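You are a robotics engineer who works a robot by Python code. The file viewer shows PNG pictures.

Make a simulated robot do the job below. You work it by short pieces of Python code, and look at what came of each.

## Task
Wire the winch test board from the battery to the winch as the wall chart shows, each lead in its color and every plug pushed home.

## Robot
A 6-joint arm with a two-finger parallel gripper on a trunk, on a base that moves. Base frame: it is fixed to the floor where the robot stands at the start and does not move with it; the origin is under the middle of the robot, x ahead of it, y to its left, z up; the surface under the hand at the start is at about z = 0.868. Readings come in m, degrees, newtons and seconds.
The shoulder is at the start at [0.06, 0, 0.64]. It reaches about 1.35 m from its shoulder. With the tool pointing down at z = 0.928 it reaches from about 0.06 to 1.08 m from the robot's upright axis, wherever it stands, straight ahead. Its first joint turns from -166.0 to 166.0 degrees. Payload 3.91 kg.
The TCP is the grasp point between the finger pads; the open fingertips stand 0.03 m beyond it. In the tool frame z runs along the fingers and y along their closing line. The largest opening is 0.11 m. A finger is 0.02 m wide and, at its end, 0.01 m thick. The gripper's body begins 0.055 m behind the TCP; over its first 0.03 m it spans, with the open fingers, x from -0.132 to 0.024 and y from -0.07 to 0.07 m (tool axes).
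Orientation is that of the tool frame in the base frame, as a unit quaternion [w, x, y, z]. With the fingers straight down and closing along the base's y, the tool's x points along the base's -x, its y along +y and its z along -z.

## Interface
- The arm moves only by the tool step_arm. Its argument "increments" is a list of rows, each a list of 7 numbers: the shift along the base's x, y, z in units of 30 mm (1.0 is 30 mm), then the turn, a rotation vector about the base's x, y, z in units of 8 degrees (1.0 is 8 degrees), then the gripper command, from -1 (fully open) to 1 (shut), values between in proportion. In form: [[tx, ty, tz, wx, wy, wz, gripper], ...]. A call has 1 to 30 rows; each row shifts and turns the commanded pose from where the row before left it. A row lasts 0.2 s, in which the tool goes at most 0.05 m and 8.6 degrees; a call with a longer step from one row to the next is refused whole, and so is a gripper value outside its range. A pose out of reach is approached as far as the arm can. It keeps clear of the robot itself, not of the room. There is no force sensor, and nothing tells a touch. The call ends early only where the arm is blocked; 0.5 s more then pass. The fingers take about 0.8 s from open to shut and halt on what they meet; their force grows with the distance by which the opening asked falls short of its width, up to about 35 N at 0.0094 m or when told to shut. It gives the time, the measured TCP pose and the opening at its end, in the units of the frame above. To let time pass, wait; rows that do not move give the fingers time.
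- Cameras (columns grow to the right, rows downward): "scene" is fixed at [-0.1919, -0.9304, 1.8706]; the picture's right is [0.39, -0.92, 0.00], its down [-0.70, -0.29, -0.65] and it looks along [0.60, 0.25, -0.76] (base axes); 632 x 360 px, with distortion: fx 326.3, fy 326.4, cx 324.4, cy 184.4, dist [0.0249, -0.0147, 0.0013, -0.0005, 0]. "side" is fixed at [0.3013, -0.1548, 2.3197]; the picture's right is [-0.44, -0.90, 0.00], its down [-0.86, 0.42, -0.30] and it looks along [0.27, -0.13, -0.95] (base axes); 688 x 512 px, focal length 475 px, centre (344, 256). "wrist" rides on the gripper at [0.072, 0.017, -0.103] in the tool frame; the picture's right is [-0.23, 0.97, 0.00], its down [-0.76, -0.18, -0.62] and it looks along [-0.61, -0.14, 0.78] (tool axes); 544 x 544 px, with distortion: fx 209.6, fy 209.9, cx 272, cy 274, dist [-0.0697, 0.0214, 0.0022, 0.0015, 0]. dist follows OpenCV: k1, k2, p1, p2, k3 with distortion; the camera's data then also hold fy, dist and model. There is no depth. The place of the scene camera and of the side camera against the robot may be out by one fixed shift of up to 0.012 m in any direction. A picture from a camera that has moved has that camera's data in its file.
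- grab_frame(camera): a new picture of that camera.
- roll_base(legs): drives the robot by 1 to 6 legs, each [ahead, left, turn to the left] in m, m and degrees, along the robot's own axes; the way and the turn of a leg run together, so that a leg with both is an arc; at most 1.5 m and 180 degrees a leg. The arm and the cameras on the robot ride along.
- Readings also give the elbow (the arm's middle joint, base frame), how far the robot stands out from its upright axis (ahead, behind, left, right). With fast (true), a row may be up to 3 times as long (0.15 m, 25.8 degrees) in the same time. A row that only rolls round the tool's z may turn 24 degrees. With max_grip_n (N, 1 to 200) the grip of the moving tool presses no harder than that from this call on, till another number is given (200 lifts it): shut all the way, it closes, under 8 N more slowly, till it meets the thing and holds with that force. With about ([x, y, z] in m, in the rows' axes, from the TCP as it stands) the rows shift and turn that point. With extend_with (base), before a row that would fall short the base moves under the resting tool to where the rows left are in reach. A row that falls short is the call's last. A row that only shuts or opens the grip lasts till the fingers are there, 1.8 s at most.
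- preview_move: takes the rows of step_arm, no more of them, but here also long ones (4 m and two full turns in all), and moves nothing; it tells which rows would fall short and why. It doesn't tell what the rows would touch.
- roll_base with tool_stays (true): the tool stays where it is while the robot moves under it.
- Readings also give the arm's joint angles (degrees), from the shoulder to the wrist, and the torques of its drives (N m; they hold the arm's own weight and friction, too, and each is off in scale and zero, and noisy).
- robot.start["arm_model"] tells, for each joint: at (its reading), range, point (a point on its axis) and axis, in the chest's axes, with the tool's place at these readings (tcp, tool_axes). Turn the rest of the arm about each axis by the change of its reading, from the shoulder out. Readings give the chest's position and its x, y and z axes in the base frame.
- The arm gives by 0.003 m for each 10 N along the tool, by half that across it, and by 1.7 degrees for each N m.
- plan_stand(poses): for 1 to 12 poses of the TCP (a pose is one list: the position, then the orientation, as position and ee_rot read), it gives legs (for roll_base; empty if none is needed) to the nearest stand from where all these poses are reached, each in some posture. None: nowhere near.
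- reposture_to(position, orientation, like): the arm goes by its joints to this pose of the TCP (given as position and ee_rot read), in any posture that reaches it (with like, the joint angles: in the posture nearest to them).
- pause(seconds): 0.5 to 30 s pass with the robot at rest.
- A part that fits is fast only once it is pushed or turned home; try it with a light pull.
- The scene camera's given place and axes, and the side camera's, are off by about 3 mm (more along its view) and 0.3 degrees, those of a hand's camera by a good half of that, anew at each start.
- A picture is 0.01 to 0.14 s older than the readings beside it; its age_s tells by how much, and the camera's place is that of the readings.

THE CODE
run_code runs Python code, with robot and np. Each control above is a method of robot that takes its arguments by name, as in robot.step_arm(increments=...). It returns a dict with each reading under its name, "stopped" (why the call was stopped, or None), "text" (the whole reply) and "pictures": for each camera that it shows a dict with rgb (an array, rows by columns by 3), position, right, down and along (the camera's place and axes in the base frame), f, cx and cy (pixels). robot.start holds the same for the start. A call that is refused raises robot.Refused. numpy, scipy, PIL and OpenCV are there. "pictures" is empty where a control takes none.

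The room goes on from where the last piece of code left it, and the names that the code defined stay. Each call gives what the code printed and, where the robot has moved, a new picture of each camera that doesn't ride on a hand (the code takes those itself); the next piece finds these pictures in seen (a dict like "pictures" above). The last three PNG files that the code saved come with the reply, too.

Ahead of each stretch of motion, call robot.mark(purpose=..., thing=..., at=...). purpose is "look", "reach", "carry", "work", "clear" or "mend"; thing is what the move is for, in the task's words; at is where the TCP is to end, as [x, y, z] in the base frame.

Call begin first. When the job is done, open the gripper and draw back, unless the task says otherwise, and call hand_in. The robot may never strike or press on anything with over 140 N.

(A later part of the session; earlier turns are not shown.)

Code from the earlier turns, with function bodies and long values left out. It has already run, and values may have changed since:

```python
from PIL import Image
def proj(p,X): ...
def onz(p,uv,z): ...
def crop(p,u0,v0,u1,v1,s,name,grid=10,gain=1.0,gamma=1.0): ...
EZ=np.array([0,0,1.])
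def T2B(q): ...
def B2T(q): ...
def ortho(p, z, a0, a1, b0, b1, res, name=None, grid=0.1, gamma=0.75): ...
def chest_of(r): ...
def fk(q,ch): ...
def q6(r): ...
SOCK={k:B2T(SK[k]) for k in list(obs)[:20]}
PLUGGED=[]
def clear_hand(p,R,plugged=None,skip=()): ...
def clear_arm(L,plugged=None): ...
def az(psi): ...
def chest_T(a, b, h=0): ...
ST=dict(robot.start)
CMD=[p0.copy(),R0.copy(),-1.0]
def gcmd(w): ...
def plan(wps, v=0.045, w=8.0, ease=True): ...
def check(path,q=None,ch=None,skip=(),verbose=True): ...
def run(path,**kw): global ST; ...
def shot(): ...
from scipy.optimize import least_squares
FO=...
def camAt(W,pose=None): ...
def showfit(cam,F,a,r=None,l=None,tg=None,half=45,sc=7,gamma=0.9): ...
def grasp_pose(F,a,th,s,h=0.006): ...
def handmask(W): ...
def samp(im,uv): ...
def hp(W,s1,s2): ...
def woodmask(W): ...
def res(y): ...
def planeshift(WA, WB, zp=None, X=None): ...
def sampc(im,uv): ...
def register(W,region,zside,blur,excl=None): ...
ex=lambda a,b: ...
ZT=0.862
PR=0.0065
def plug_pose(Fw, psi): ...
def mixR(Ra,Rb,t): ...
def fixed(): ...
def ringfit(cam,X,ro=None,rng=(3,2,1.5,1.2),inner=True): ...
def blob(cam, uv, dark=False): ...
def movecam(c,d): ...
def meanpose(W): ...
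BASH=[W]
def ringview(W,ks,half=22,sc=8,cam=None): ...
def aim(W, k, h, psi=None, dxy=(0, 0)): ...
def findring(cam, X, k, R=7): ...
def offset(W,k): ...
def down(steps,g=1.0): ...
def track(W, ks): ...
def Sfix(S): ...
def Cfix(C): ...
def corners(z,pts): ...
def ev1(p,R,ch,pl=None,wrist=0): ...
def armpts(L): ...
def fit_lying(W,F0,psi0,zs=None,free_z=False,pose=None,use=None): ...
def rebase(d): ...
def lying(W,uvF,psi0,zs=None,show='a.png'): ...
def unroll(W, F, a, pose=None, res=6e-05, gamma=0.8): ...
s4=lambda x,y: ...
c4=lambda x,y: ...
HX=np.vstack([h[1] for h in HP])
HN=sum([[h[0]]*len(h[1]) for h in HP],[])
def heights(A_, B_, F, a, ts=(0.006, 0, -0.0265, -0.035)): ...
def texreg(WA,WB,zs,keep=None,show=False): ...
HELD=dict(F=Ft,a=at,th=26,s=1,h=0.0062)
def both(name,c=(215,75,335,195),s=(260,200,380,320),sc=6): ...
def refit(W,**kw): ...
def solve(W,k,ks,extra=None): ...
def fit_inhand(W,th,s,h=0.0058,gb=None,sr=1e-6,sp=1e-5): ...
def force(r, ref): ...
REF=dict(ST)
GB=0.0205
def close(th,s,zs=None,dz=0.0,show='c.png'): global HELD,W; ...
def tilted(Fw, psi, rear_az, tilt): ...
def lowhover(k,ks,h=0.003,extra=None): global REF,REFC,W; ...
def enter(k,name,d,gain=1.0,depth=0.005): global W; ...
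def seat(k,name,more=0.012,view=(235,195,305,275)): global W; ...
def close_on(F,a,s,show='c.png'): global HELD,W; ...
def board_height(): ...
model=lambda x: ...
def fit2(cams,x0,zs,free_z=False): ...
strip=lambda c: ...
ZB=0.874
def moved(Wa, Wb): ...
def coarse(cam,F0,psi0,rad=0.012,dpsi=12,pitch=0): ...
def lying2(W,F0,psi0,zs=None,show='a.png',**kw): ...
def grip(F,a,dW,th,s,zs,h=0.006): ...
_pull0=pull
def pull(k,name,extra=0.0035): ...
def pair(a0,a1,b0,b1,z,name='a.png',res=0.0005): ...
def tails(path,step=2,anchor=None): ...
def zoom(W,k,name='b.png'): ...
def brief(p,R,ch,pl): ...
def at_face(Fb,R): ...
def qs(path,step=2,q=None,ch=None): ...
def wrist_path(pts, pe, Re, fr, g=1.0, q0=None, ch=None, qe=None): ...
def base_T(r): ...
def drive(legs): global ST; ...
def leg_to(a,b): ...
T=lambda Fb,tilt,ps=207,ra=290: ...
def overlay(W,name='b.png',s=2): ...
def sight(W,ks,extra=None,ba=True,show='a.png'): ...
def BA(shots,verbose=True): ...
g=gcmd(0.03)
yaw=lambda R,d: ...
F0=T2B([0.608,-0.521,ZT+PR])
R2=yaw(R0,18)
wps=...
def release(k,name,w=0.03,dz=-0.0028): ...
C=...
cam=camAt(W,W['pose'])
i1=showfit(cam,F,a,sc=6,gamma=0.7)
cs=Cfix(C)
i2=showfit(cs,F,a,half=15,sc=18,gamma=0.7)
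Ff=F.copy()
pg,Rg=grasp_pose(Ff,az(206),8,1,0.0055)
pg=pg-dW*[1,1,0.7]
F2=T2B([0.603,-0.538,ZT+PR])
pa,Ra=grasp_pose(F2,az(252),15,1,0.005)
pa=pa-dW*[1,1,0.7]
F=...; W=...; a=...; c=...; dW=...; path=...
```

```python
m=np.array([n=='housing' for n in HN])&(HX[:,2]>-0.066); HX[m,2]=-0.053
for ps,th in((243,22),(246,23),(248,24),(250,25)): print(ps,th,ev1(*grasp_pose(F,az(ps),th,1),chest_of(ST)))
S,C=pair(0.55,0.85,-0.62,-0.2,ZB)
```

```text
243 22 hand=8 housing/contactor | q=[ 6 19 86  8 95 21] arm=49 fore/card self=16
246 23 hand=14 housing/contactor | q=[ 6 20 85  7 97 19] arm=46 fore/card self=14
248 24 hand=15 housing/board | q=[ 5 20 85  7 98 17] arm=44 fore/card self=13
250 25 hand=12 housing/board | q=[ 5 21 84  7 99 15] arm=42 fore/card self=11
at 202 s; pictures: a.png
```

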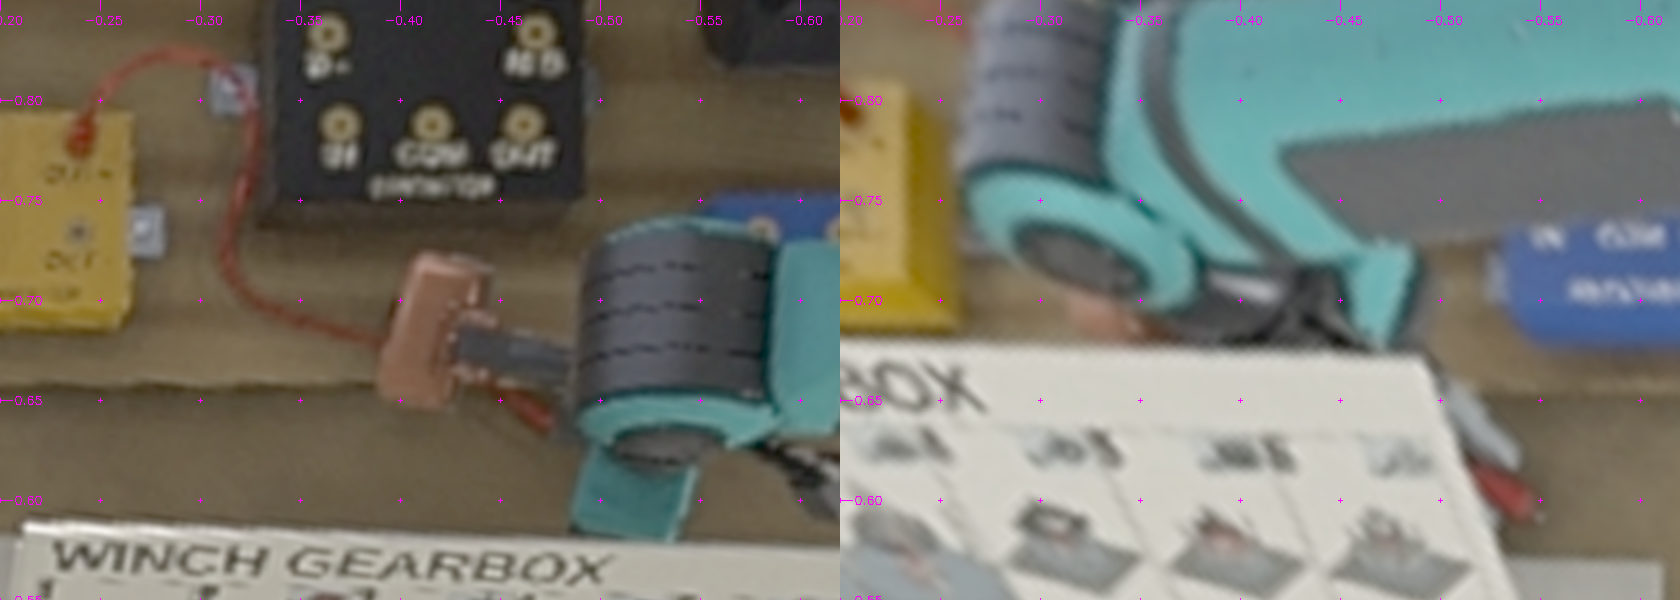

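```python
th=24; Fp=F-a*GB+az(246)*GB; pg,Rg=grasp_pose(Fp,az(246),th,1,0.006); pg=pg-dW*[1,1,0.7]
path=plan([((pg+CMD[0])/2+[0,0,0.001],mixR(CMD[1],Rg,0.5),CMD[2]),(pg,Rg,CMD[2])],v=0.02,w=6); c=check(path)
robot.mark(purpose='reach',thing='red lead, second plug',at=[float(v) for v in pg]); run(path); close(th,1,ZT); Wc=W
k='B+'; psi=190
p0,R0=CMD[0].copy(),CMD[1].copy()
p3,R3=plug_pose(T2B(SOCK[k]+[0,0,0.036]),psi); p2,R2=tilted(T2B([0.835,-0.35,1.07]),psi+8,85,32)
Ra,Rb=mixR(R0,R2,0.1),mixR(R0,R2,0.55)
wps=[(p0+T2B([0.01,0.005,0.045]),Ra,1.),(at_face([0.71,-0.44,1.06],Rb),Rb,1.),(p2,R2,1.),(p3+T2B([-0.004,0,0.025]),mixR(R2,R3,0.75),1.),(p3,R3,1.)]
path=plan(wps,v=0.032,w=6.5); c=check(path); tails(path,2,'cOUT+')
```

```text
n=2 hand 12 housing/contactor@1 arm 41 fore/card@0 self 13 jm 17 dq 4 min|j6| 94 q [ 6. 20. 85.  8. 98. 18.]
t=203.2 TCP(bench) [ 0.6157 -0.5158  0.8926] err mm [ 3.3 -2.1 -1.7] deg [-0.27 -0.01 -0.02] open 0.0229 q [ 5.9 19.6 85.5  7.5 97.7 18.1] stopped None
t=204.0 TCP(bench) [ 0.6158 -0.5158  0.8922] err mm [ 3.4 -2.1 -2.1] deg [0.08 0.   0.16] open 0.0117 q [ 5.9 19.5 85.7  7.6 97.3 18.1] stopped None
corner above surface 0.1 mm
in hand: ahead 21.2 side -0.2 range -0.0 pitch 0.0 rms 0.36
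n=20 hand 13 housing/contactor@0 arm 40 wrist/card@2 self 14 jm 13 dq 10 min|j6| 71 q [  5.  25.  78. -69.  71.  96.]
[ 0.604 -0.539  0.885] tail az 65 el 2 | hand az 70 el 68 dist 0.315
[ 0.625 -0.525  0.94 ] tail az 64 el 11 | hand az 94 el 74 dist 0.288
[ 0.649 -0.501  0.993] tail az 63 el 18 | hand az 127 el 75 dist 0.263
[ 0.679 -0.469  1.04 ] tail az 63 el 26 | hand az 155 el 70 dist 0.244
[ 0.719 -0.433  1.061] tail az 65 el 36 | hand az 171 el 61 dist 0.221
[ 0.768 -0.393  1.064] tail az 69 el 45 | hand az 178 el 51 dist 0.196
[ 0.816 -0.359  1.068] tail az 77 el 54 | hand az 180 el 39 dist 0.189
[ 0.839 -0.35   1.064] tail az 84 el 63 | hand az 183 el 31 dist 0.193
[ 0.848 -0.355  1.016] tail az 83 el 75 | hand az 187 el 29 dist 0.173
[ 0.855 -0.353  0.971] tail az 81 el 87 | hand az 189 el 25 dist 0.159
[ 0.857 -0.352  0.963] tail az 270 el 90 | hand az 190 el 24 dist 0.158
at 204 s; pictures: scene, side, c.png
```

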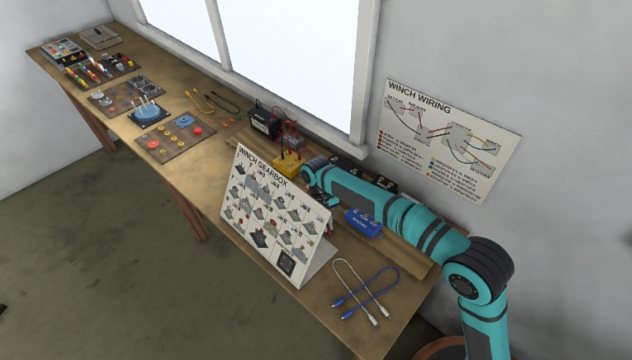

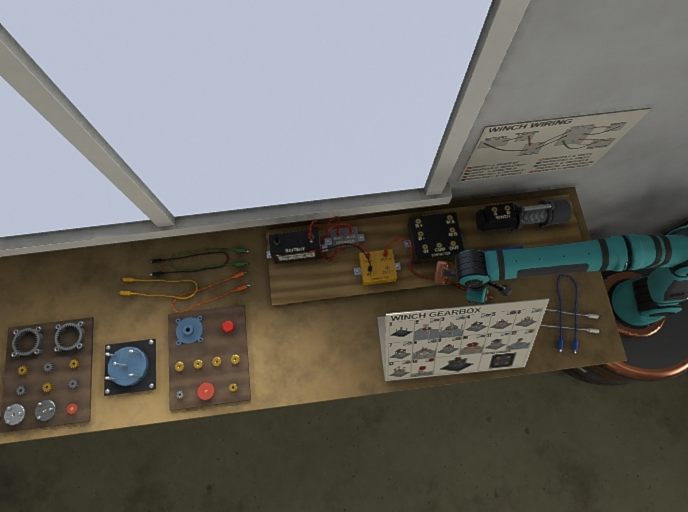

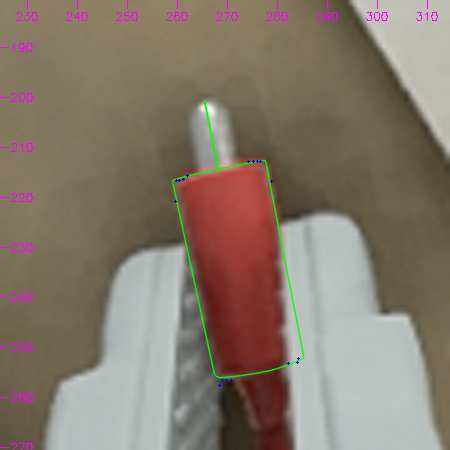

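```python
p2,R2=tilted(T2B([0.835,-0.29,1.16]),psi+8,75,30)
Ra,Rb=mixR(R0,R2,0.1),mixR(R0,R2,0.55); Rd=mixR(R2,R3,0.55)
wps=[(p0+T2B([0.005,0.003,0.045]),Ra,1.),(at_face([0.70,-0.43,1.09],Rb),Rb,1.),(p2,R2,1.),(at_face([0.853,-0.325,1.04],Rd),Rd,1.),(p3,R3,1.)]
path=plan(wps,v=0.032,w=6.5); c=check(path); tails(path,3,'cOUT+')
if c and c['hand']>0.01 and c['arm']>0.025 and c['self']>0.007:
    robot.mark(purpose='carry',thing='red lead, plug to contactor B +',at=[float(v) for v in p3]); run(path)
    W=shot(); moved(Wc,W); d=solve(W,k,['B+','B-','kIN','MA','MB']); overlay(W)
    S,C=both('a.png',c=(270,110,370,210),s=(360,190,490,290),sc=6)
```

```text
IK fails at 14
[ 0.602 -0.54   0.885] tail az 65 el 2 | hand az 69 el 68 dist 0.317
[ 0.625 -0.519  0.968] tail az 62 el 14 | hand az 103 el 76 dist 0.284
[ 0.661 -0.475  1.041] tail az 61 el 24 | hand az 148 el 74 dist 0.254
[ 0.711 -0.417  1.099] tail az 61 el 36 | hand az 172 el 63 dist 0.237
[ 0.772 -0.349  1.134] tail az 64 el 47 | hand az 179 el 52 dist 0.233
[ 0.833 -0.291  1.16 ] tail az 74 el 59 | hand az 181 el 38 dist 0.256
[ 0.849 -0.31   1.087] tail az 73 el 71 | hand az 186 el 33 dist 0.204
[ 0.855 -0.337  1.003] tail az 72 el 83 | hand az 189 el 27 dist 0.162
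[ 0.857 -0.352  0.963] tail az 279 el 90 | hand az 190 el 24 dist 0.158
at 204 s; pictures: none, as the robot has not moved
```

```python
p2,R2=tilted(T2B([0.835,-0.30,1.13]),psi+22,85,24)
Ra,Rb=mixR(R0,R2,0.12),mixR(R0,R2,0.6); Rd=mixR(R2,R3,0.55)
wps=[(p0+T2B([0.005,0.003,0.045]),Ra,1.),(at_face([0.70,-0.43,1.08],Rb),Rb,1.),(p2,R2,1.),(at_face([0.853,-0.325,1.035],Rd),Rd,1.),(p3,R3,1.)]
path=plan(wps,v=0.032,w=6.5); c=check(path); qs(path,3)
if c and c['hand']>0.01 and c['arm']>0.025 and c['self']>0.007 and c['jm']>8:
    robot.mark(purpose='carry',thing='red lead, plug to contactor B +',at=[float(v) for v in p3]); run(path)
    W=shot(); moved(Wc,W); d=solve(W,k,['B+','B-','kIN','MA','MB']); overlay(W)
    S,C=both('a.png',c=(270,110,370,210),s=(360,190,490,290),sc=6)
```

```text
n=22 hand 15 housing/contactor@0 arm 34 wrist/card@2 self 15 jm 18 dq 10 min|j6| 70 q [  5.  25.  78. -69.  71.  96.]
0 True [ 0.614 -0.513  0.911] [ 5. 19. 84.  6. 97. 20.] self 15 hand 15 housing/contactor arm 44 fore/card
3 True [ 0.632 -0.496  0.999] [ 4. 16. 78. -5. 95. 27.] self 18 hand 17 cam/card arm 42 wrist/card
6 True [ 0.663 -0.456  1.076] [  3.  18.  68. -16.  95.  30.] self 20 hand 40 cam/card arm 82 wrist/card
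9 True [ 0.712 -0.4    1.128] [  3.  22.  58. -28.  90.  33.] self 24 hand 73 cam/card arm 107 upper/table
12 True [ 0.772 -0.335  1.153] [  5.  28.  48. -38.  85.  35.] self 29 hand 105 housing/frame arm 70 upper/table
15 True [ 0.821 -0.303  1.151] [  6.  30.  50. -51.  76.  47.] self 40 hand 87 housing/wall arm 62 upper/table
18 True [ 0.831 -0.329  1.063] [  6.  26.  68. -61.  71.  73.] self 40 hand 54 housing/frame arm 57 wrist/card
21 True [ 0.832 -0.356  0.993] [  5.  25.  78. -69.  71.  96.] self 32 hand 39 cam/contactor arm 46 fore/card
t=209.0 TCP(bench) [ 0.8325 -0.3593  0.9925] err mm [ 0.3 -3.  -0.8] deg [-0.01 -0.11  0.02] open 0.0117 q [  5.6  24.2  79.2 -69.1  71.   97. ] stopped None
shift in hand [-0.3  0.4 -0.1] rms 0.26 opening 0.0117 0.0117
B+ [1.4 0.3] r 7.3 e 0.08 f 1.00; B- [2.  0.2] r 7.4 e 0.09 f 1.00; kIN [3.5 0. ] r 7.2 e 0.09 f 1.00; MA [1.3 0.6] r 7.3 e 0.09 f 0.94; MB [1.6 0.9] r 7.2 e 0.11 f 1.00; 
rms 0.63 mount [ 0.4 -1.5  1. ] [ 0.14 -0.06 -0.1 ] scale 0.0019
shot 88 d [ 0.3 -0.8 -0.4] [ 0.09  0.03 -0.02] {'B+': (0.0, -0.0), 'B-': (-0.0, 0.0), 'kIN': (-0.0, 0.0), 'MA': (-0.1, -0.0), 'MB': (0.0, -0.1)}
in hand: ahead 20.9 side 0.1 range 0.0 pitch 0.0 rms 0.24
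pin tip - socket (mm) [ 0.4 -2.8 25.5] toward hand 0.1 sideways 2.8 axis [0.1 0.1]
sigma [0.4 0.1 0.1] pose-cmd [ 0.3 -3.  -1.3]
at 209 s; pictures: scene, side, c.png, b.png, a.png
```

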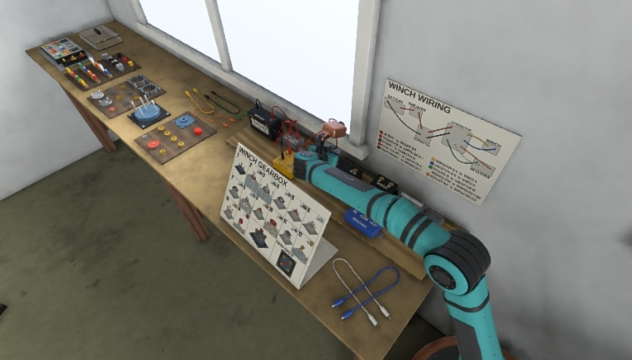

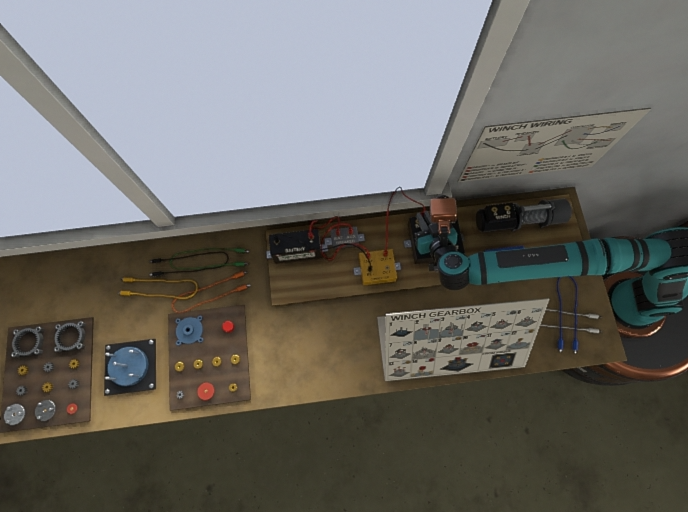

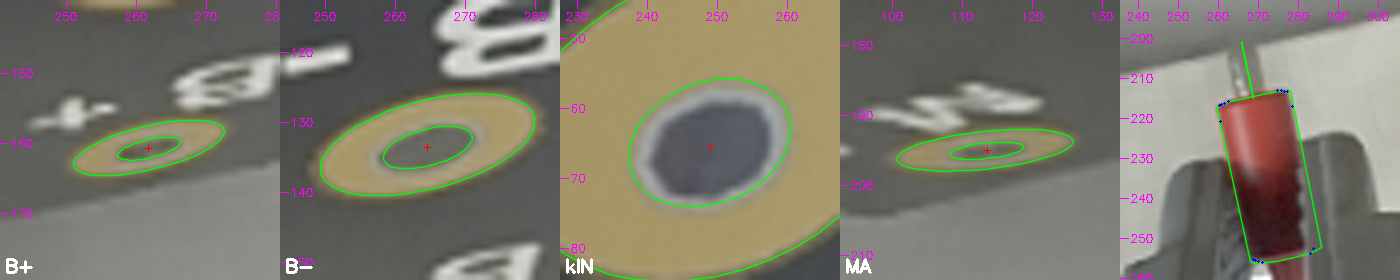

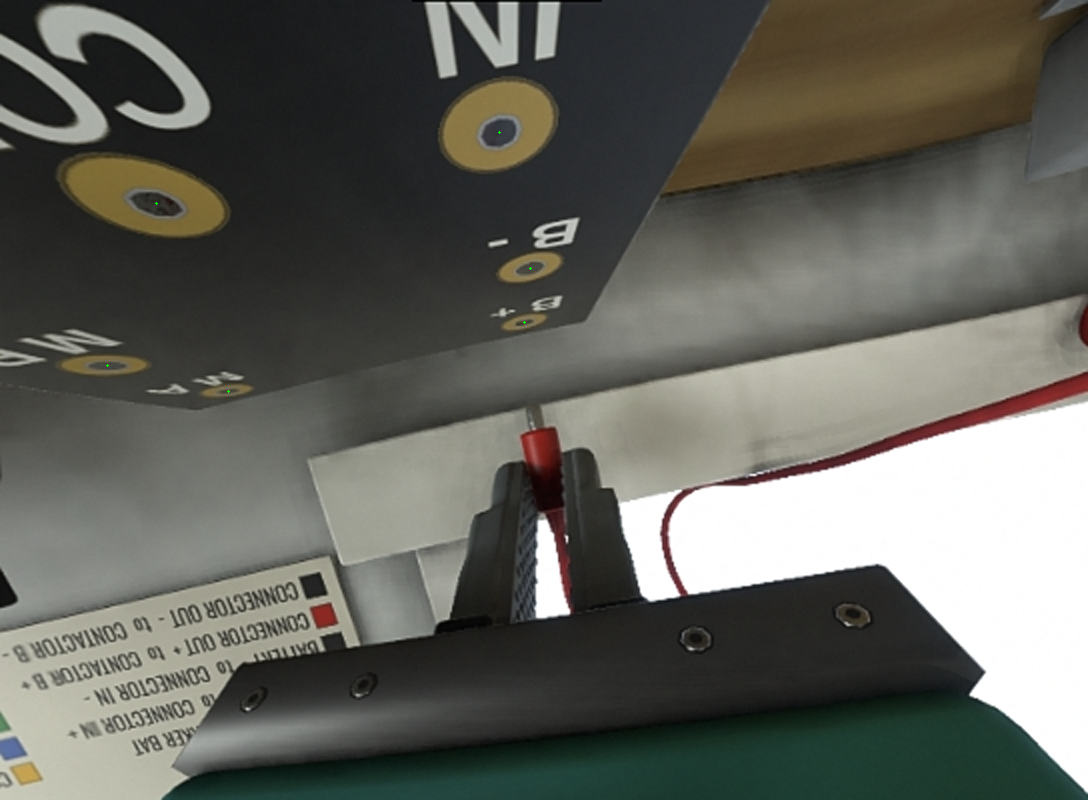

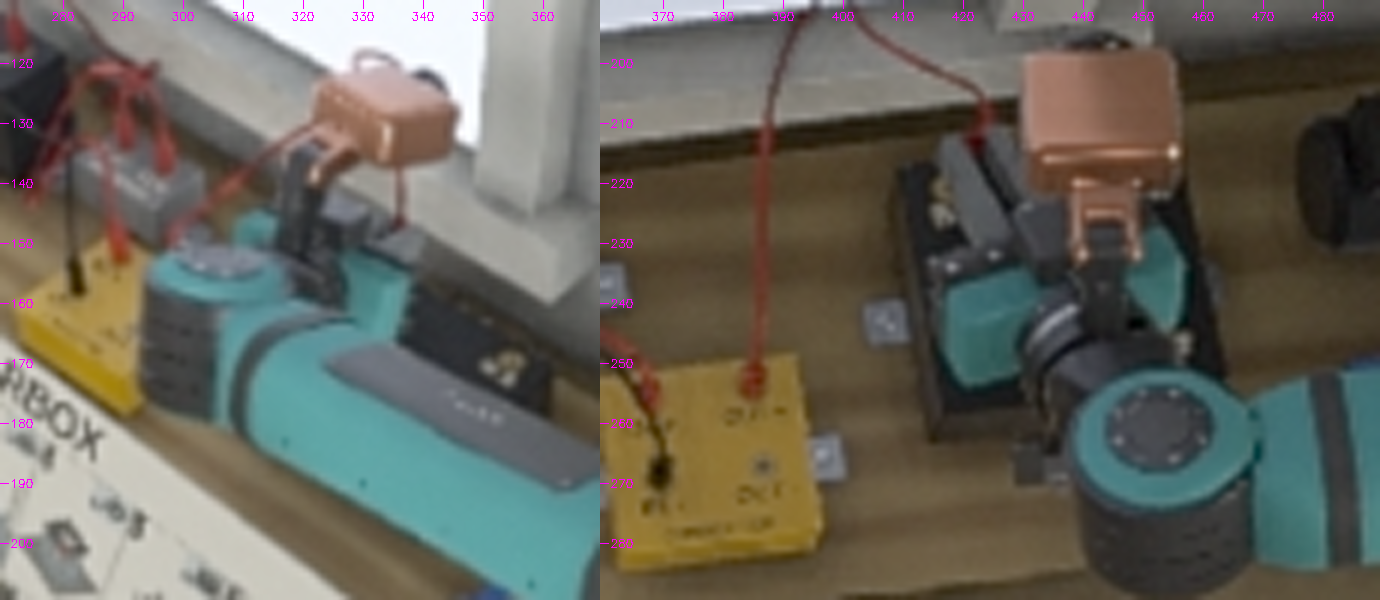

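```python
def solve(W,k,ks,extra=None):
    p00=W.get('pose'); sight(W,ks,extra)
    if all(w is not W for w in BASH): BASH.append(W)
    rel=BA(BASH)
    if W['obs']:
        cam=camAt(W,W['pose']); res={q:np.linalg.norm(proj(cam,T2B(SOCK[q]))-uv) for q,uv in W['obs'].items()}; q=max(res,key=res.get)
        if res[q]>0.7 and len(res)>1: print('drop',q); W['obs'].pop(q); rel=BA(BASH)
    else: print('NO RINGS'); W['pose']=p00 or meanpose(W)
    Ft,at,tg,ct=refit(W); HELD.update(F=Ft,a=at); d=offset(W,k); print('sigma',rel(k),'pose-cmd',np.round(B2T(W['pose'][0]-W['cmd'][0])*1e3,1))
    i2=showfit(ct,Ft,at,tg=tg,half=35,sc=4,gamma=0.6); sh=[q for q in ks if q in W['obs']][:4]
    Image.fromarray(np.hstack([ringview(W,sh,half=20,sc=7),i2]) if sh else i2).save('c.png'); return d
d=lowhover(k,['B+','B-','kIN','MB'],h=0.0045); zoom(W,k)
```

```text
n=4 hand 27 cam/contactor@2 arm 45 fore/card@1 self 32 jm 44 dq 1 min|j6| 71 q [  6.  25.  80. -69.  71.  98.]
t=210.5 TCP(bench) [ 0.8333 -0.3553  0.9704] err mm [ 1.4 -1.9 -1.9] deg [ 0.14 -0.18  0.07] open 0.0117 q [  5.6  24.9  80.3 -69.7  70.3  98.7] stopped None
B+ [ 1.5 -0.4] r 7.6 e 0.14 f 0.89; B- [ 0.5 -0. ] r 7.2 e 0.07 f 1.00; kIN [ 0.7 -0.3] r 7.2 e 0.16 f 1.00; MB [-1.6  0.5] r 7.1 e 0.08 f 0.94; 
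rms 0.68 mount [ 0.5 -1.4  1.1] [ 0.18 -0.09 -0.11] scale 0.0018
shot 89 d [ 0.8 -1.1 -0.3] [-0.02 -0.15 -0.2 ] {'B+': (-0.6, 0.1), 'B-': (0.3, -0.1), 'kIN': (-0.0, -0.0), 'MB': (0.1, -0.0)}
in hand: ahead 20.9 side -0.5 range 0.0 pitch -0.0 rms 0.25
pin tip - socket (mm) [ 2.3 -0.1  4.5] toward hand -2.2 sideways 0.5 axis [ 0.2 -0. ]
sigma [0.4 0.1 0.1] pose-cmd [ 2.1 -2.3 -1.2]
at 211 s; pictures: scene, side, c.png, b.png
```

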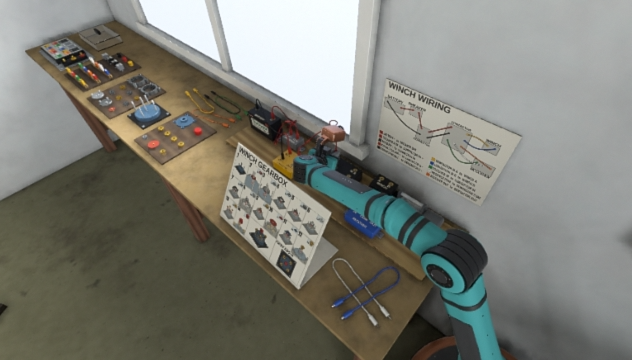

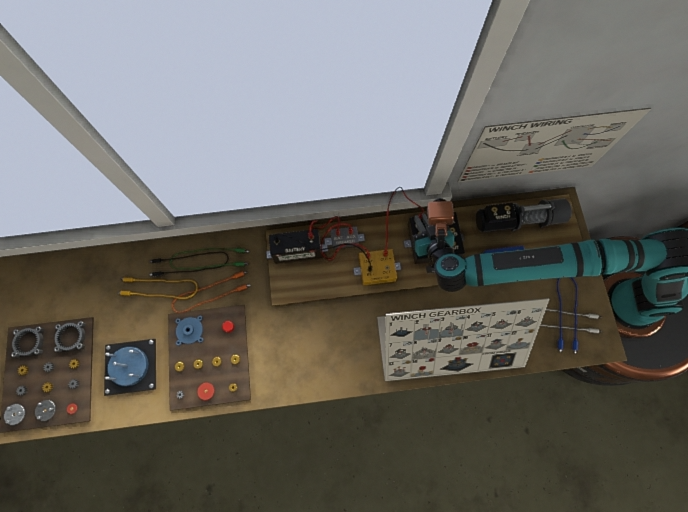

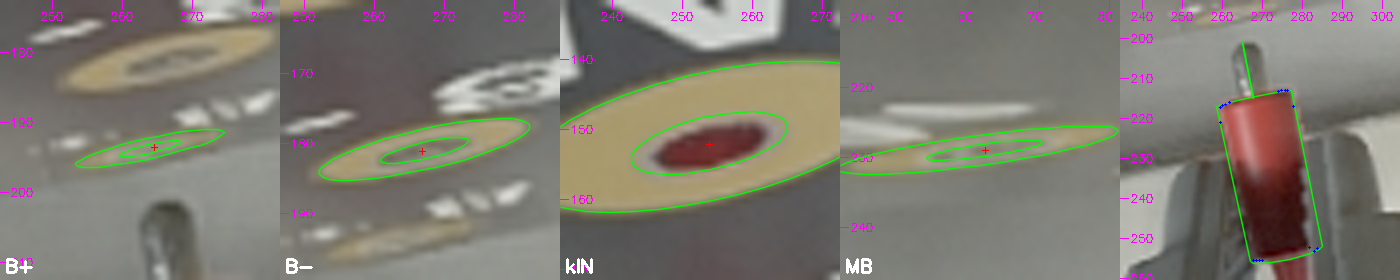

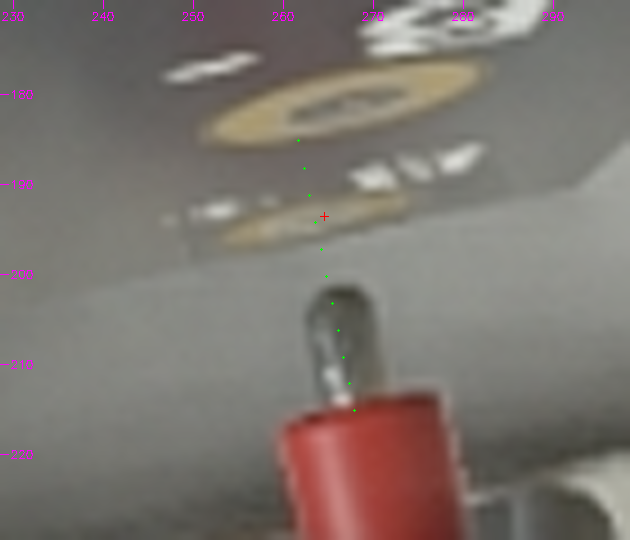

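```python
enter(k,'red plug in contactor B +',d,gain=1.15,depth=0.0045)
```

```text
t=211.5 TCP(bench) [ 0.8299 -0.3553  0.9645] err mm [ 0.6 -2.   1.2] deg [-0.1  -0.4  -0.12] open 0.0117 q [  5.4  25.1  80.8 -70.   70.5  99.4] stopped None
force [3.  1.9]
in hand: ahead 20.9 side -0.0 range 0.0 pitch 0.0 rms 0.28
at 211 s; pictures: scene, side, b.png
```

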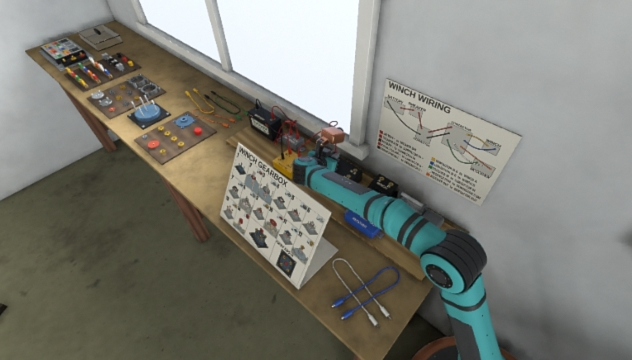

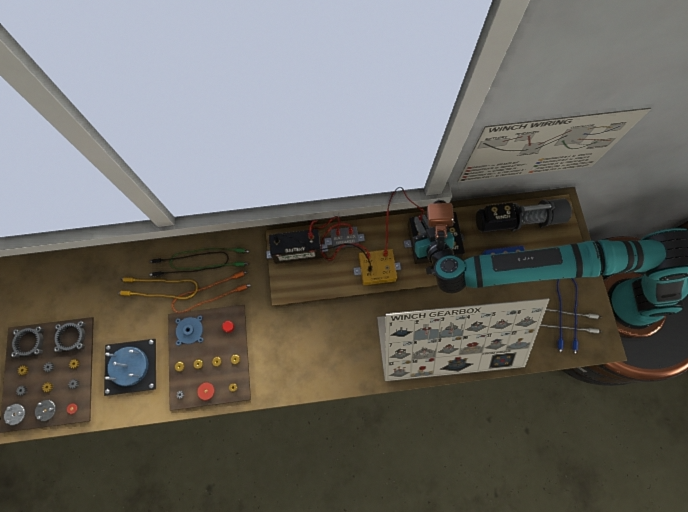

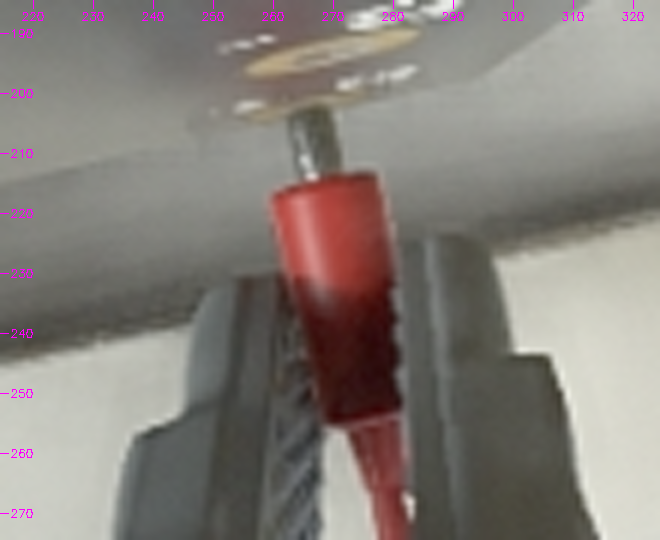

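```python
def pull(k,name,extra=0.0018):
    f,dz=_pull0(k,name,extra)
    if f[0]>-3.5:
        run(down([-0.0015])); f=force(ST,REF); print('pull force',f)
    return f,dz
ok=seat(k,'red plug in contactor B +',more=0.013); print(ok)
S,C=fixed(); ortho(Sfix(S),ZT+PR,0.68,0.92,0.15,0.65,0.0004,'a.png',grid=0.05,gamma=0.55)
```

```text
t=212.3 TCP(bench) [ 0.8311 -0.3559  0.9564] err mm [ 1.9 -2.6  6.1] deg [ 0.26 -1.16 -0.16] open 0.0117 q [  5.3  25.5  81.5 -71.1  70.4 100.8] stopped None
press force [22.1 11.4] hand sank 8.1 mm
in hand: ahead 20.9 side 0.1 range 0.0 pitch 0.0 rms 0.25
t=213.1 TCP(bench) [ 0.8318 -0.3552  0.9572] err mm [ 2.5 -1.9 -2.9] deg [-0.66 -0.02 -0.28] open 0.0117 q [  5.4  25.5  80.9 -69.7  70.7  99.4] stopped None
pull force [-4.1 -4.1] hand rose 0.8 mm
True
at 213 s; pictures: scene, side, b.png, a.png
```

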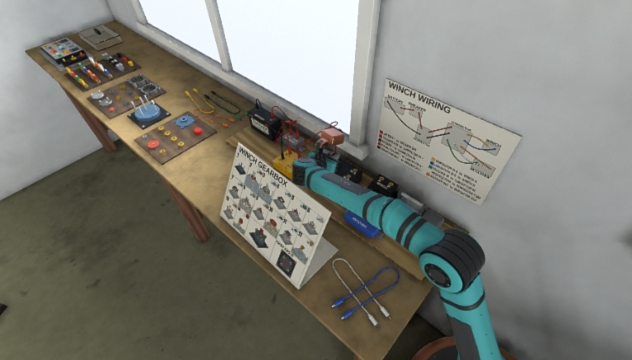

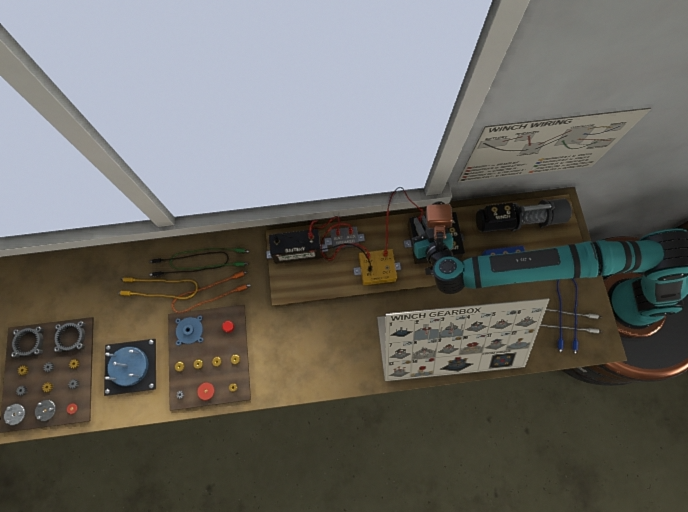

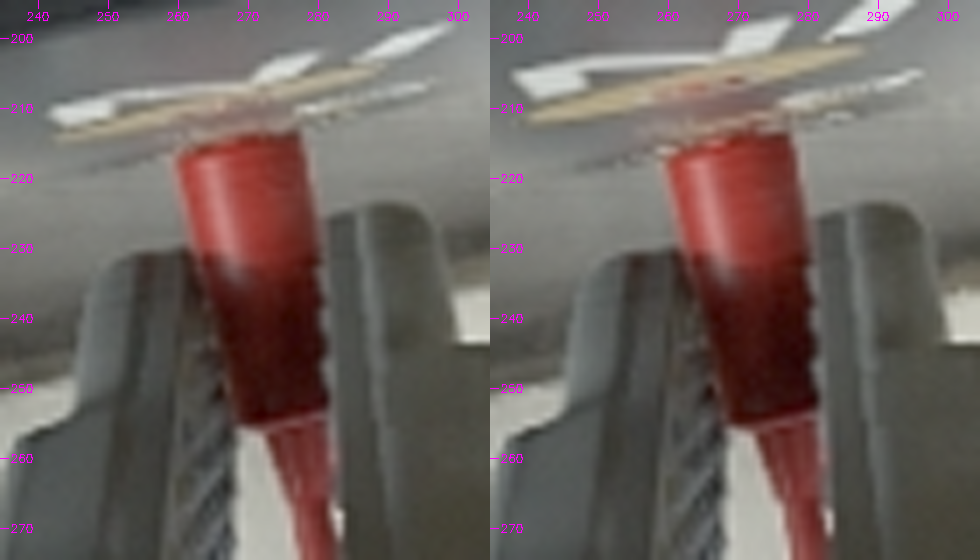

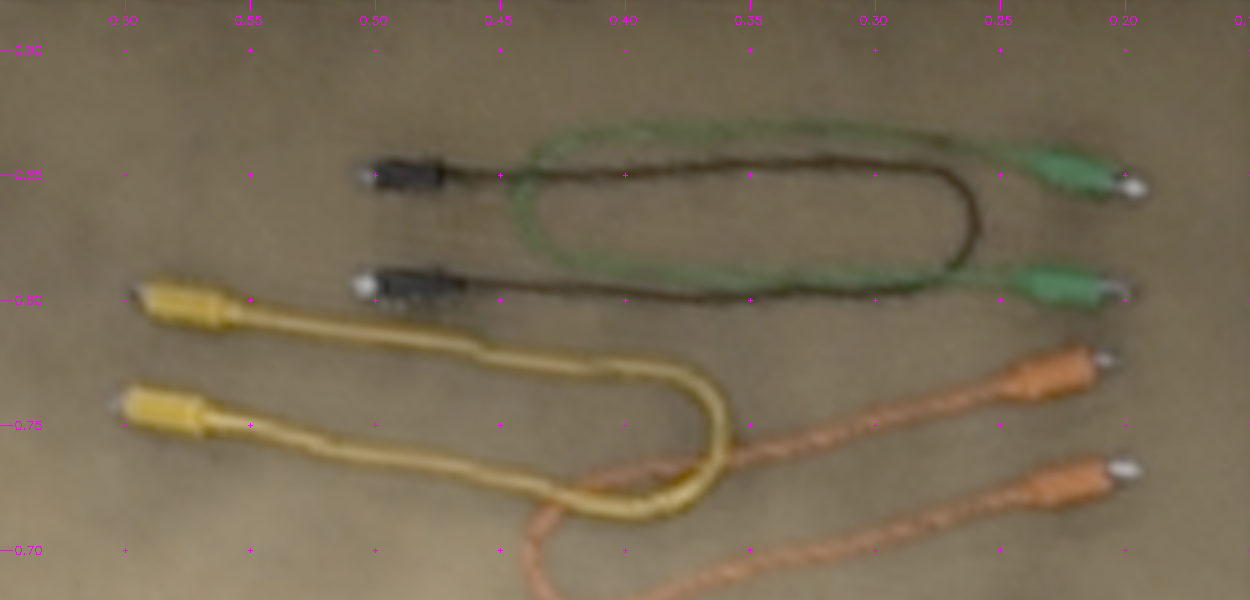

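```python
def twist(P,Q):
    t=np.radians(P[2]); d=np.array([Q[0]-P[0],Q[1]-P[1]]); d=np.array([d[0]*np.cos(t)+d[1]*np.sin(t),-d[0]*np.sin(t)+d[1]*np.cos(t)]); w=np.radians(Q[2]-P[2])
    if abs(w)>1e-4: d=np.linalg.solve(np.array([[np.sin(w),np.cos(w)-1],[1-np.cos(w),np.sin(w)]])/w,d)
    return [d[0],d[1],Q[2]-P[2]]
def along(P,leg,f):
    w=np.radians(leg[2])*f; d=np.array(leg[:2])*f
    if abs(w)>1e-5: d=np.array([[np.sin(w),np.cos(w)-1],[1-np.cos(w),np.sin(w)]])/w@d
    t=np.radians(P[2]); return (P[0]+d[0]*np.cos(t)-d[1]*np.sin(t),P[1]+d[0]*np.sin(t)+d[1]*np.cos(t),P[2]+leg[2]*f)
def route(poses,q=None):
    q=q6(ST) if q is None else q; P=base_T(ST); legs=[]; mh=ma=(9,''); ml=9; tr=[]
    for Q in poses:
        l=twist(P,Q); legs.append(l)
        for f in np.linspace(0,1,21):
            B=along(P,l,f); x,R,L=fk(q,chest_T(B[0],B[1],B[2]-18.8)); mh=min(mh,clear_hand(x,R)); ma=min(ma,clear_arm(L)); tr.append(B2T(x))
            ml=min(ml,*[np.hypot(B[0]-u,B[1]-v)-0.34 for u,v in((0.42,-0.85),(0.42,0.385),(0.42,-1.72))])
        P=Q
    tr=np.array(tr); print('drive: hand %.0f %s arm %.0f %s legs %.0f'%(mh[0]*1e3,mh[1],ma[0]*1e3,ma[1],ml*1e3),'tcp a',np.round([tr[:,0].min(),tr[:,0].max()],2),'end',np.round(tr[-1],3)); return legs,min(mh[0],ma[0],ml)
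LEFT=(0.0,0.0,18.8); MID=(0.0,-1.02,18.8); RIGHT=(0.575,-1.285,90.0)
F0=T2B([0.806,0.502,ZT+PR]); th=28; pg,Rg=grasp_pose(F0,az(90),th,1); g=gcmd(0.03)
print(ev1(pg,Rg,chest_T(0,0,0)))
Rt=yaw(Rg,71.2); p0,R0=CMD[0]+[0,0,-0.002],CMD[1].copy(); R1=yaw(R0,5)
wps=[(p0-R0[:,2]*0.022,R1,g),(p0-R0[:,2]*0.045+T2B([0,-0.02,0.05]),yaw(R0,14),g),(T2B([0.74,-0.45,1.17]),mixR(R1,Rt,0.45),g),(T2B([0.66,-0.58,1.27]),Rt,g)]
path=plan(wps); c=check(path); qs(path,3); legs,m=route([MID,LEFT],c['q'])
```

```text
hand=17 housing/table | q=[ -7  24  80  28  66 106] arm=53 wrist/sill self=32
n=16 hand 38 fing/contactor@0 arm 19 wrist/card@2 self 7 jm 8 dq 9 min|j6| 62 q [ 17.   9.  61.  29. 106. 102.]
0 True [ 0.811 -0.356  0.966] [  4.  24.  83. -70.  67.  99.] self 33 hand 38 fing/contactor arm 34 fore/card
3 True [ 0.776 -0.398  1.067] [  4.  16.  80. -56.  66.  86.] self 38 hand 91 housing/frame arm 36 wrist/card
6 True [ 0.753 -0.43   1.139] [  5.  17.  66. -33.  84.  81.] self 31 hand 80 housing/frame arm 134 fore/card
9 True [ 0.726 -0.471  1.195] [  8.  18.  56. -13.  99.  84.] self 20 hand 75 housing/frame arm 133 upper/table
12 True [ 0.692 -0.527  1.241] [ 13.  14.  55.  10. 106.  94.] self 11 hand 106 housing/wall arm 153 upper/table
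15 True [ 0.66 -0.58  1.27] [ 17.   9.  61.  29. 106. 102.] self 7 hand 114 housing/wall arm 131 wrist/wall
drive: hand 85 housing/wall arm 97 wrist/wall legs 80 tcp a [0.66 0.73] end [0.691 0.141 1.272]
at 213 s; pictures: none, as the robot has not moved
```

```python
def pose_w(Pb,qw,ch=None,q0=(5,10,70)):
    ch=chest_of(ST) if ch is None else ch
    s_=least_squares(lambda y:fk(np.r_[y,qw],ch)[0]-T2B(Pb),np.array(q0,float)); q=np.r_[s_.x,qw]; x,R,_=fk(q,ch); return x,R,q
pt,Rt,qt=pose_w([0.66,-0.58,1.27],[15,85,102])
R1=yaw(R0,7); R2=yaw(R0,18)
wps=[(p0-R0[:,2]*0.022,R1,g),(p0-R0[:,2]*0.035+T2B([0,-0.02,0.055]),R2,g),(T2B([0.755,-0.44,1.16]),mixR(R2,Rt,0.4),g),(pt,Rt,g)]
c=check(plan(wps)); legs,m=route([MID,LEFT],c['q'])
if c['arm']>0.025 and c['hand']>0.02 and m>0.05:
    release('B+','red plug in contactor B +',w=0.028,dz=-0.002)
    path=plan(wps); run(path)
    S,C=both('a.png',c=(260,100,370,210),s=(350,180,490,290),sc=6)
    robot.mark(purpose='reach',thing='black lead for connector OUT -, first plug',at=[float(v) for v in pg])
    r=drive(legs); print(r['text'][-80:])
```

```text
n=15 hand 35 fing/contactor@0 arm 35 fore/card@1 self 22 jm 30 dq 10 min|j6| 56 q [ 13.   1.  70.  15.  85. 102.]
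drive: hand 115 housing/wall arm 172 wrist/wall legs 80 tcp a [0.66 0.73] end [0.691 0.141 1.272]
t=213.8 TCP(bench) [ 0.83   -0.3548  0.9569] err mm [ 0.7 -1.5 -1.2] deg [0.01 0.05 0.16] open 0.0277 q [  5.4  25.2  81.2 -69.8  70.   99.9] stopped None
t=217.4 TCP(bench) [ 0.6608 -0.581   1.2725] err mm [ 0.8 -1.   2.5] deg [-0.07  0.14  0.01] open 0.0293 q [ 12.9   1.1  69.7  15.2  85.3 101.9] stopped None
t=226.0 TCP(bench) [0.7214 0.1371 1.2727] err mm [ 0.2 -0.7  3.6] deg [-0.04  0.12  0.15] open 0.0293 q [ 12.9   1.1  69.7  15.1  85.4 101.8] stopped None
base (bench) [ 0.026  0.022 16.7  ]
43, -0.0031], [0.0343, 0.9994, 0.0001], [0.0031, -0.0002, 1.0]]
cut short: leg 1
at 226 s; pictures: scene, side, a.png
```

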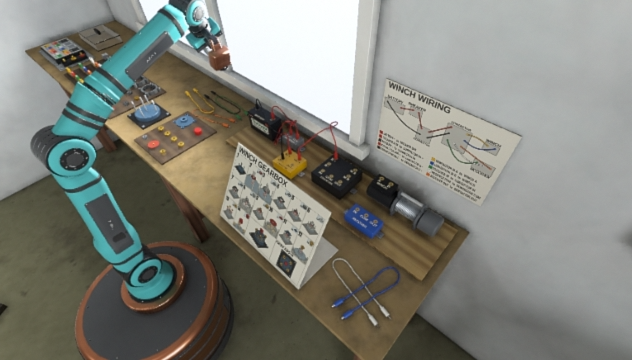

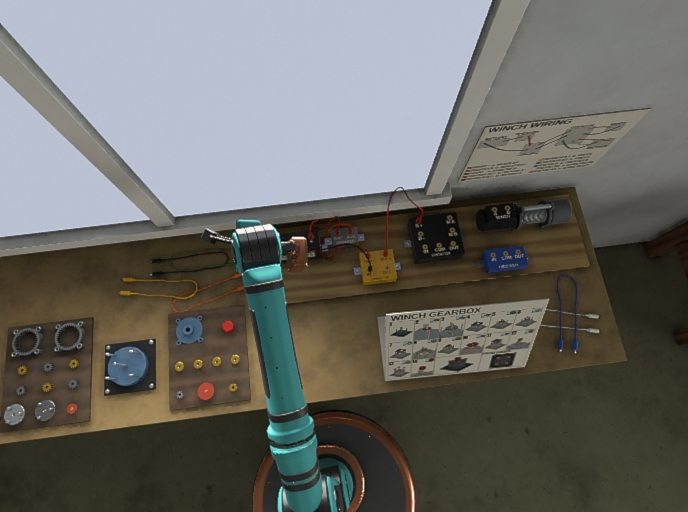

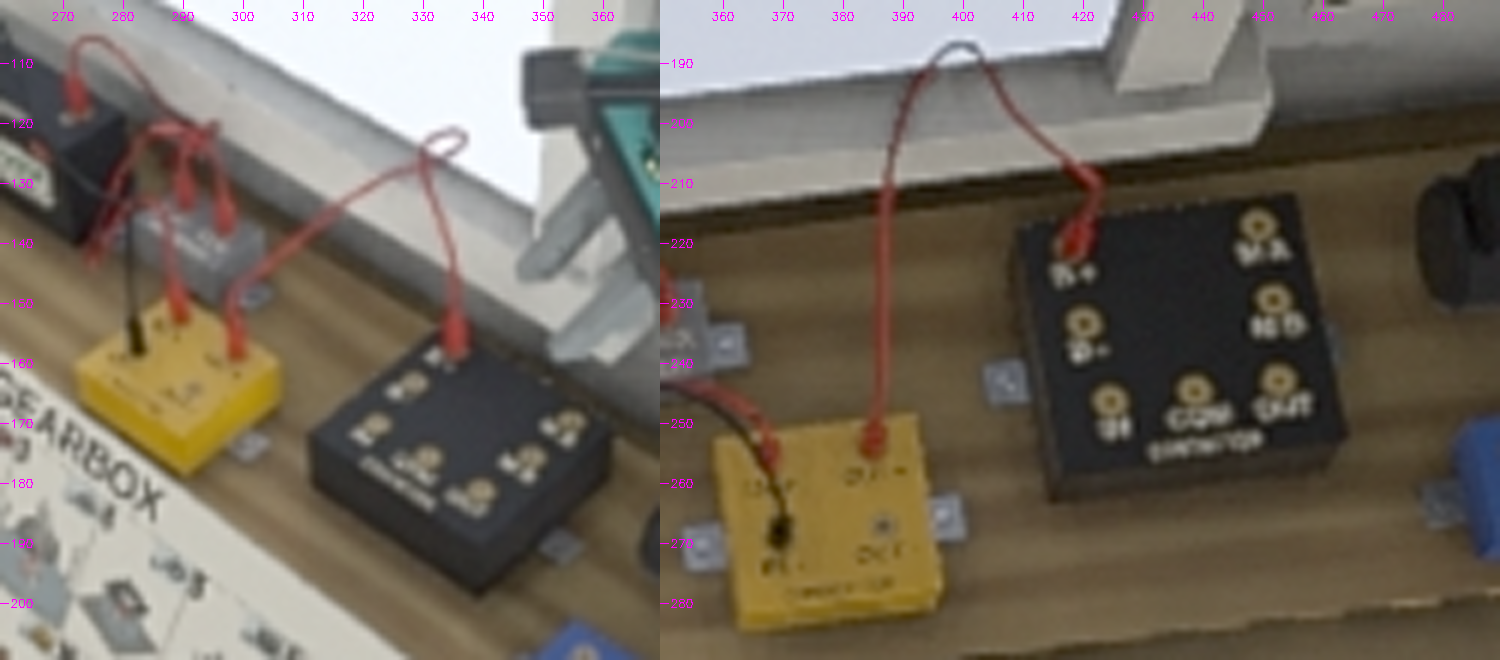

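```python
CMD[0]=CMD[0]+[0,0,0.001]; R0=CMD[1].copy(); th=28; pg,Rg=grasp_pose(F0,az(90),th,1)
wps=[(T2B([0.78,0.40,1.06]),mixR(R0,Rg,0.8),g),(pg+[0,0,0.032],Rg,g)]
path=plan(wps); c=check(path)
if c and c['hand']>0.012 and c['arm']>0.03:
    run(path); W=shot(); F,a,dW=lying2(W,F0,90,ZT); overlay(W)
```

```text
n=13 hand 28 body/sill@12 arm 62 wrist/sill@12 self 21 jm 30 dq 3 min|j6| 68 q [ -8.  21.  81.  27.  68. 107.]
t=229.1 TCP(bench) [0.8072 0.473  0.9289] err mm [1.2 0.8 3.2] deg [ 0.15 -0.09  0.06] open 0.0293 q [ -8.2  20.2  81.5  27.5  67.7 106.7] stopped None
face [0.8164 0.4995 0.8685] psi 86.5 rms 0.44 | by size dz -10.9 | pose-cmd [0.9 0.6 2.7]
at 229 s; pictures: scene, side, a.png, b.png
```

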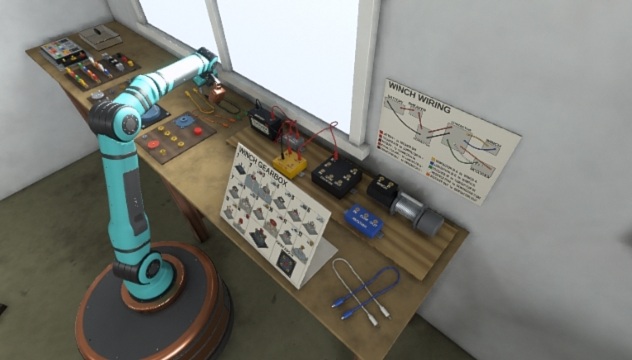

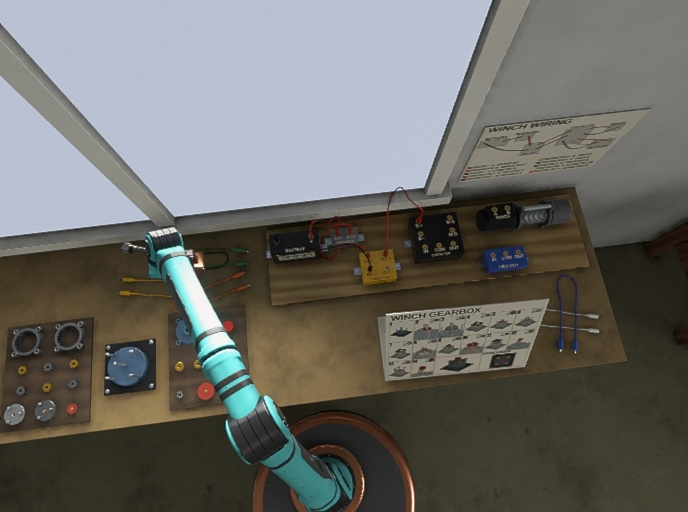

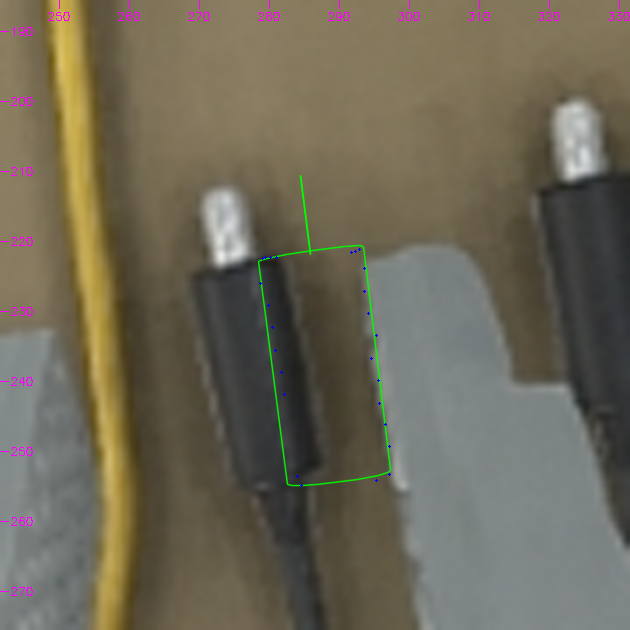

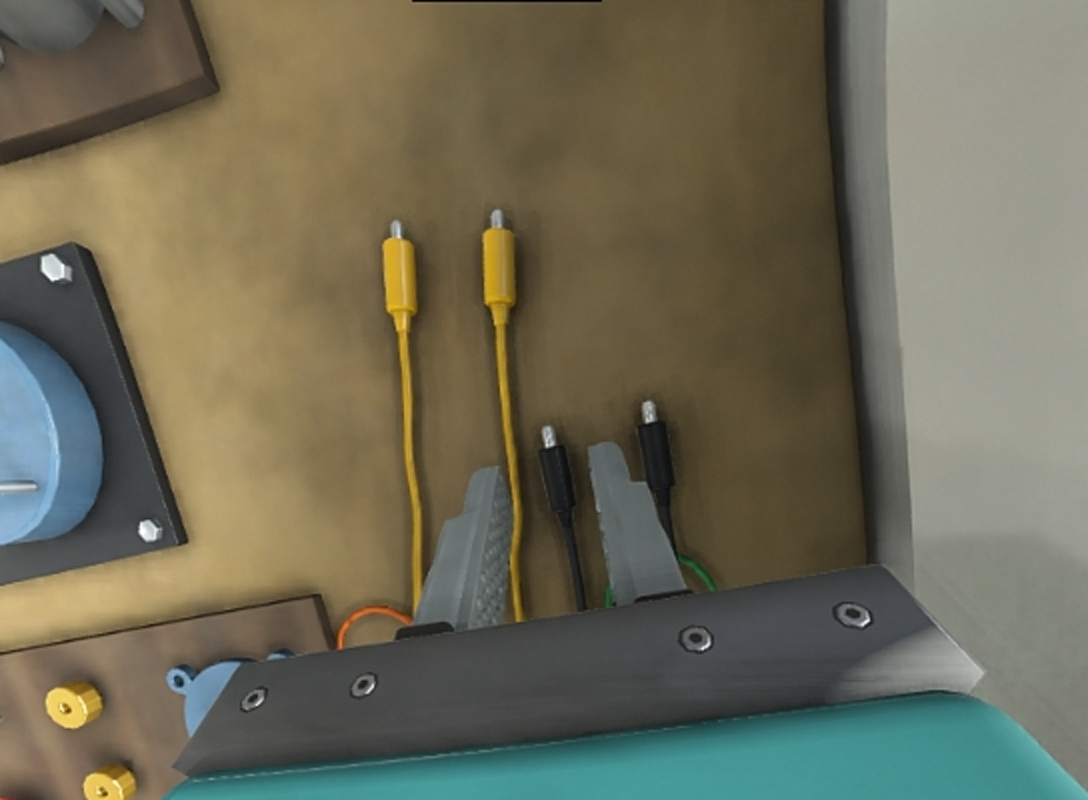

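```python
F,a,dW=lying(W,(275.3,223.5),90,ZT); cam=camAt(W,meanpose(W)); side=np.cross(EZ,a)
for uv in((254,215),(256.5,235),(258.3,255),(258,270),(257,285)):
    X=onz(cam,np.array(uv,float),ZT+0.002); print('behind face %.1f lateral %.1f'%(-(X-F)@a*1e3,(X-F)@side*1e3))
for uv in((303,305),(345,277),(355,290)):
    X=onz(cam,np.array(uv,float),ZT+0.003); print('green: behind face %.1f lateral %.1f'%(-(X-F)@a*1e3,(X-F)@side*1e3))
print(FO[:4])
```

```text
face [0.8081 0.4999 0.8685] psi 86.1 rms 0.49 | by size dz -11.0 | pose-cmd [0.9 0.6 2.7]
behind face -10.2 lateral 19.1
behind face 7.5 lateral 19.4
behind face 25.6 lateral 20.3
behind face 39.3 lateral 22.6
behind face 53.3 lateral 25.6
green: behind face 76.6 lateral -15.0
green: behind face 54.2 lateral -54.7
green: behind face 67.0 lateral -62.7
[(1, -1, 0.11, (196.2, 243.6)), (1, 1, 0.11, (354.3, 210.6)), (1, -1, 0.0341, (246.0, 233.1)), (1, 1, 0.0341, (297.0, 222.0))]
at 229 s; pictures: a.png
```

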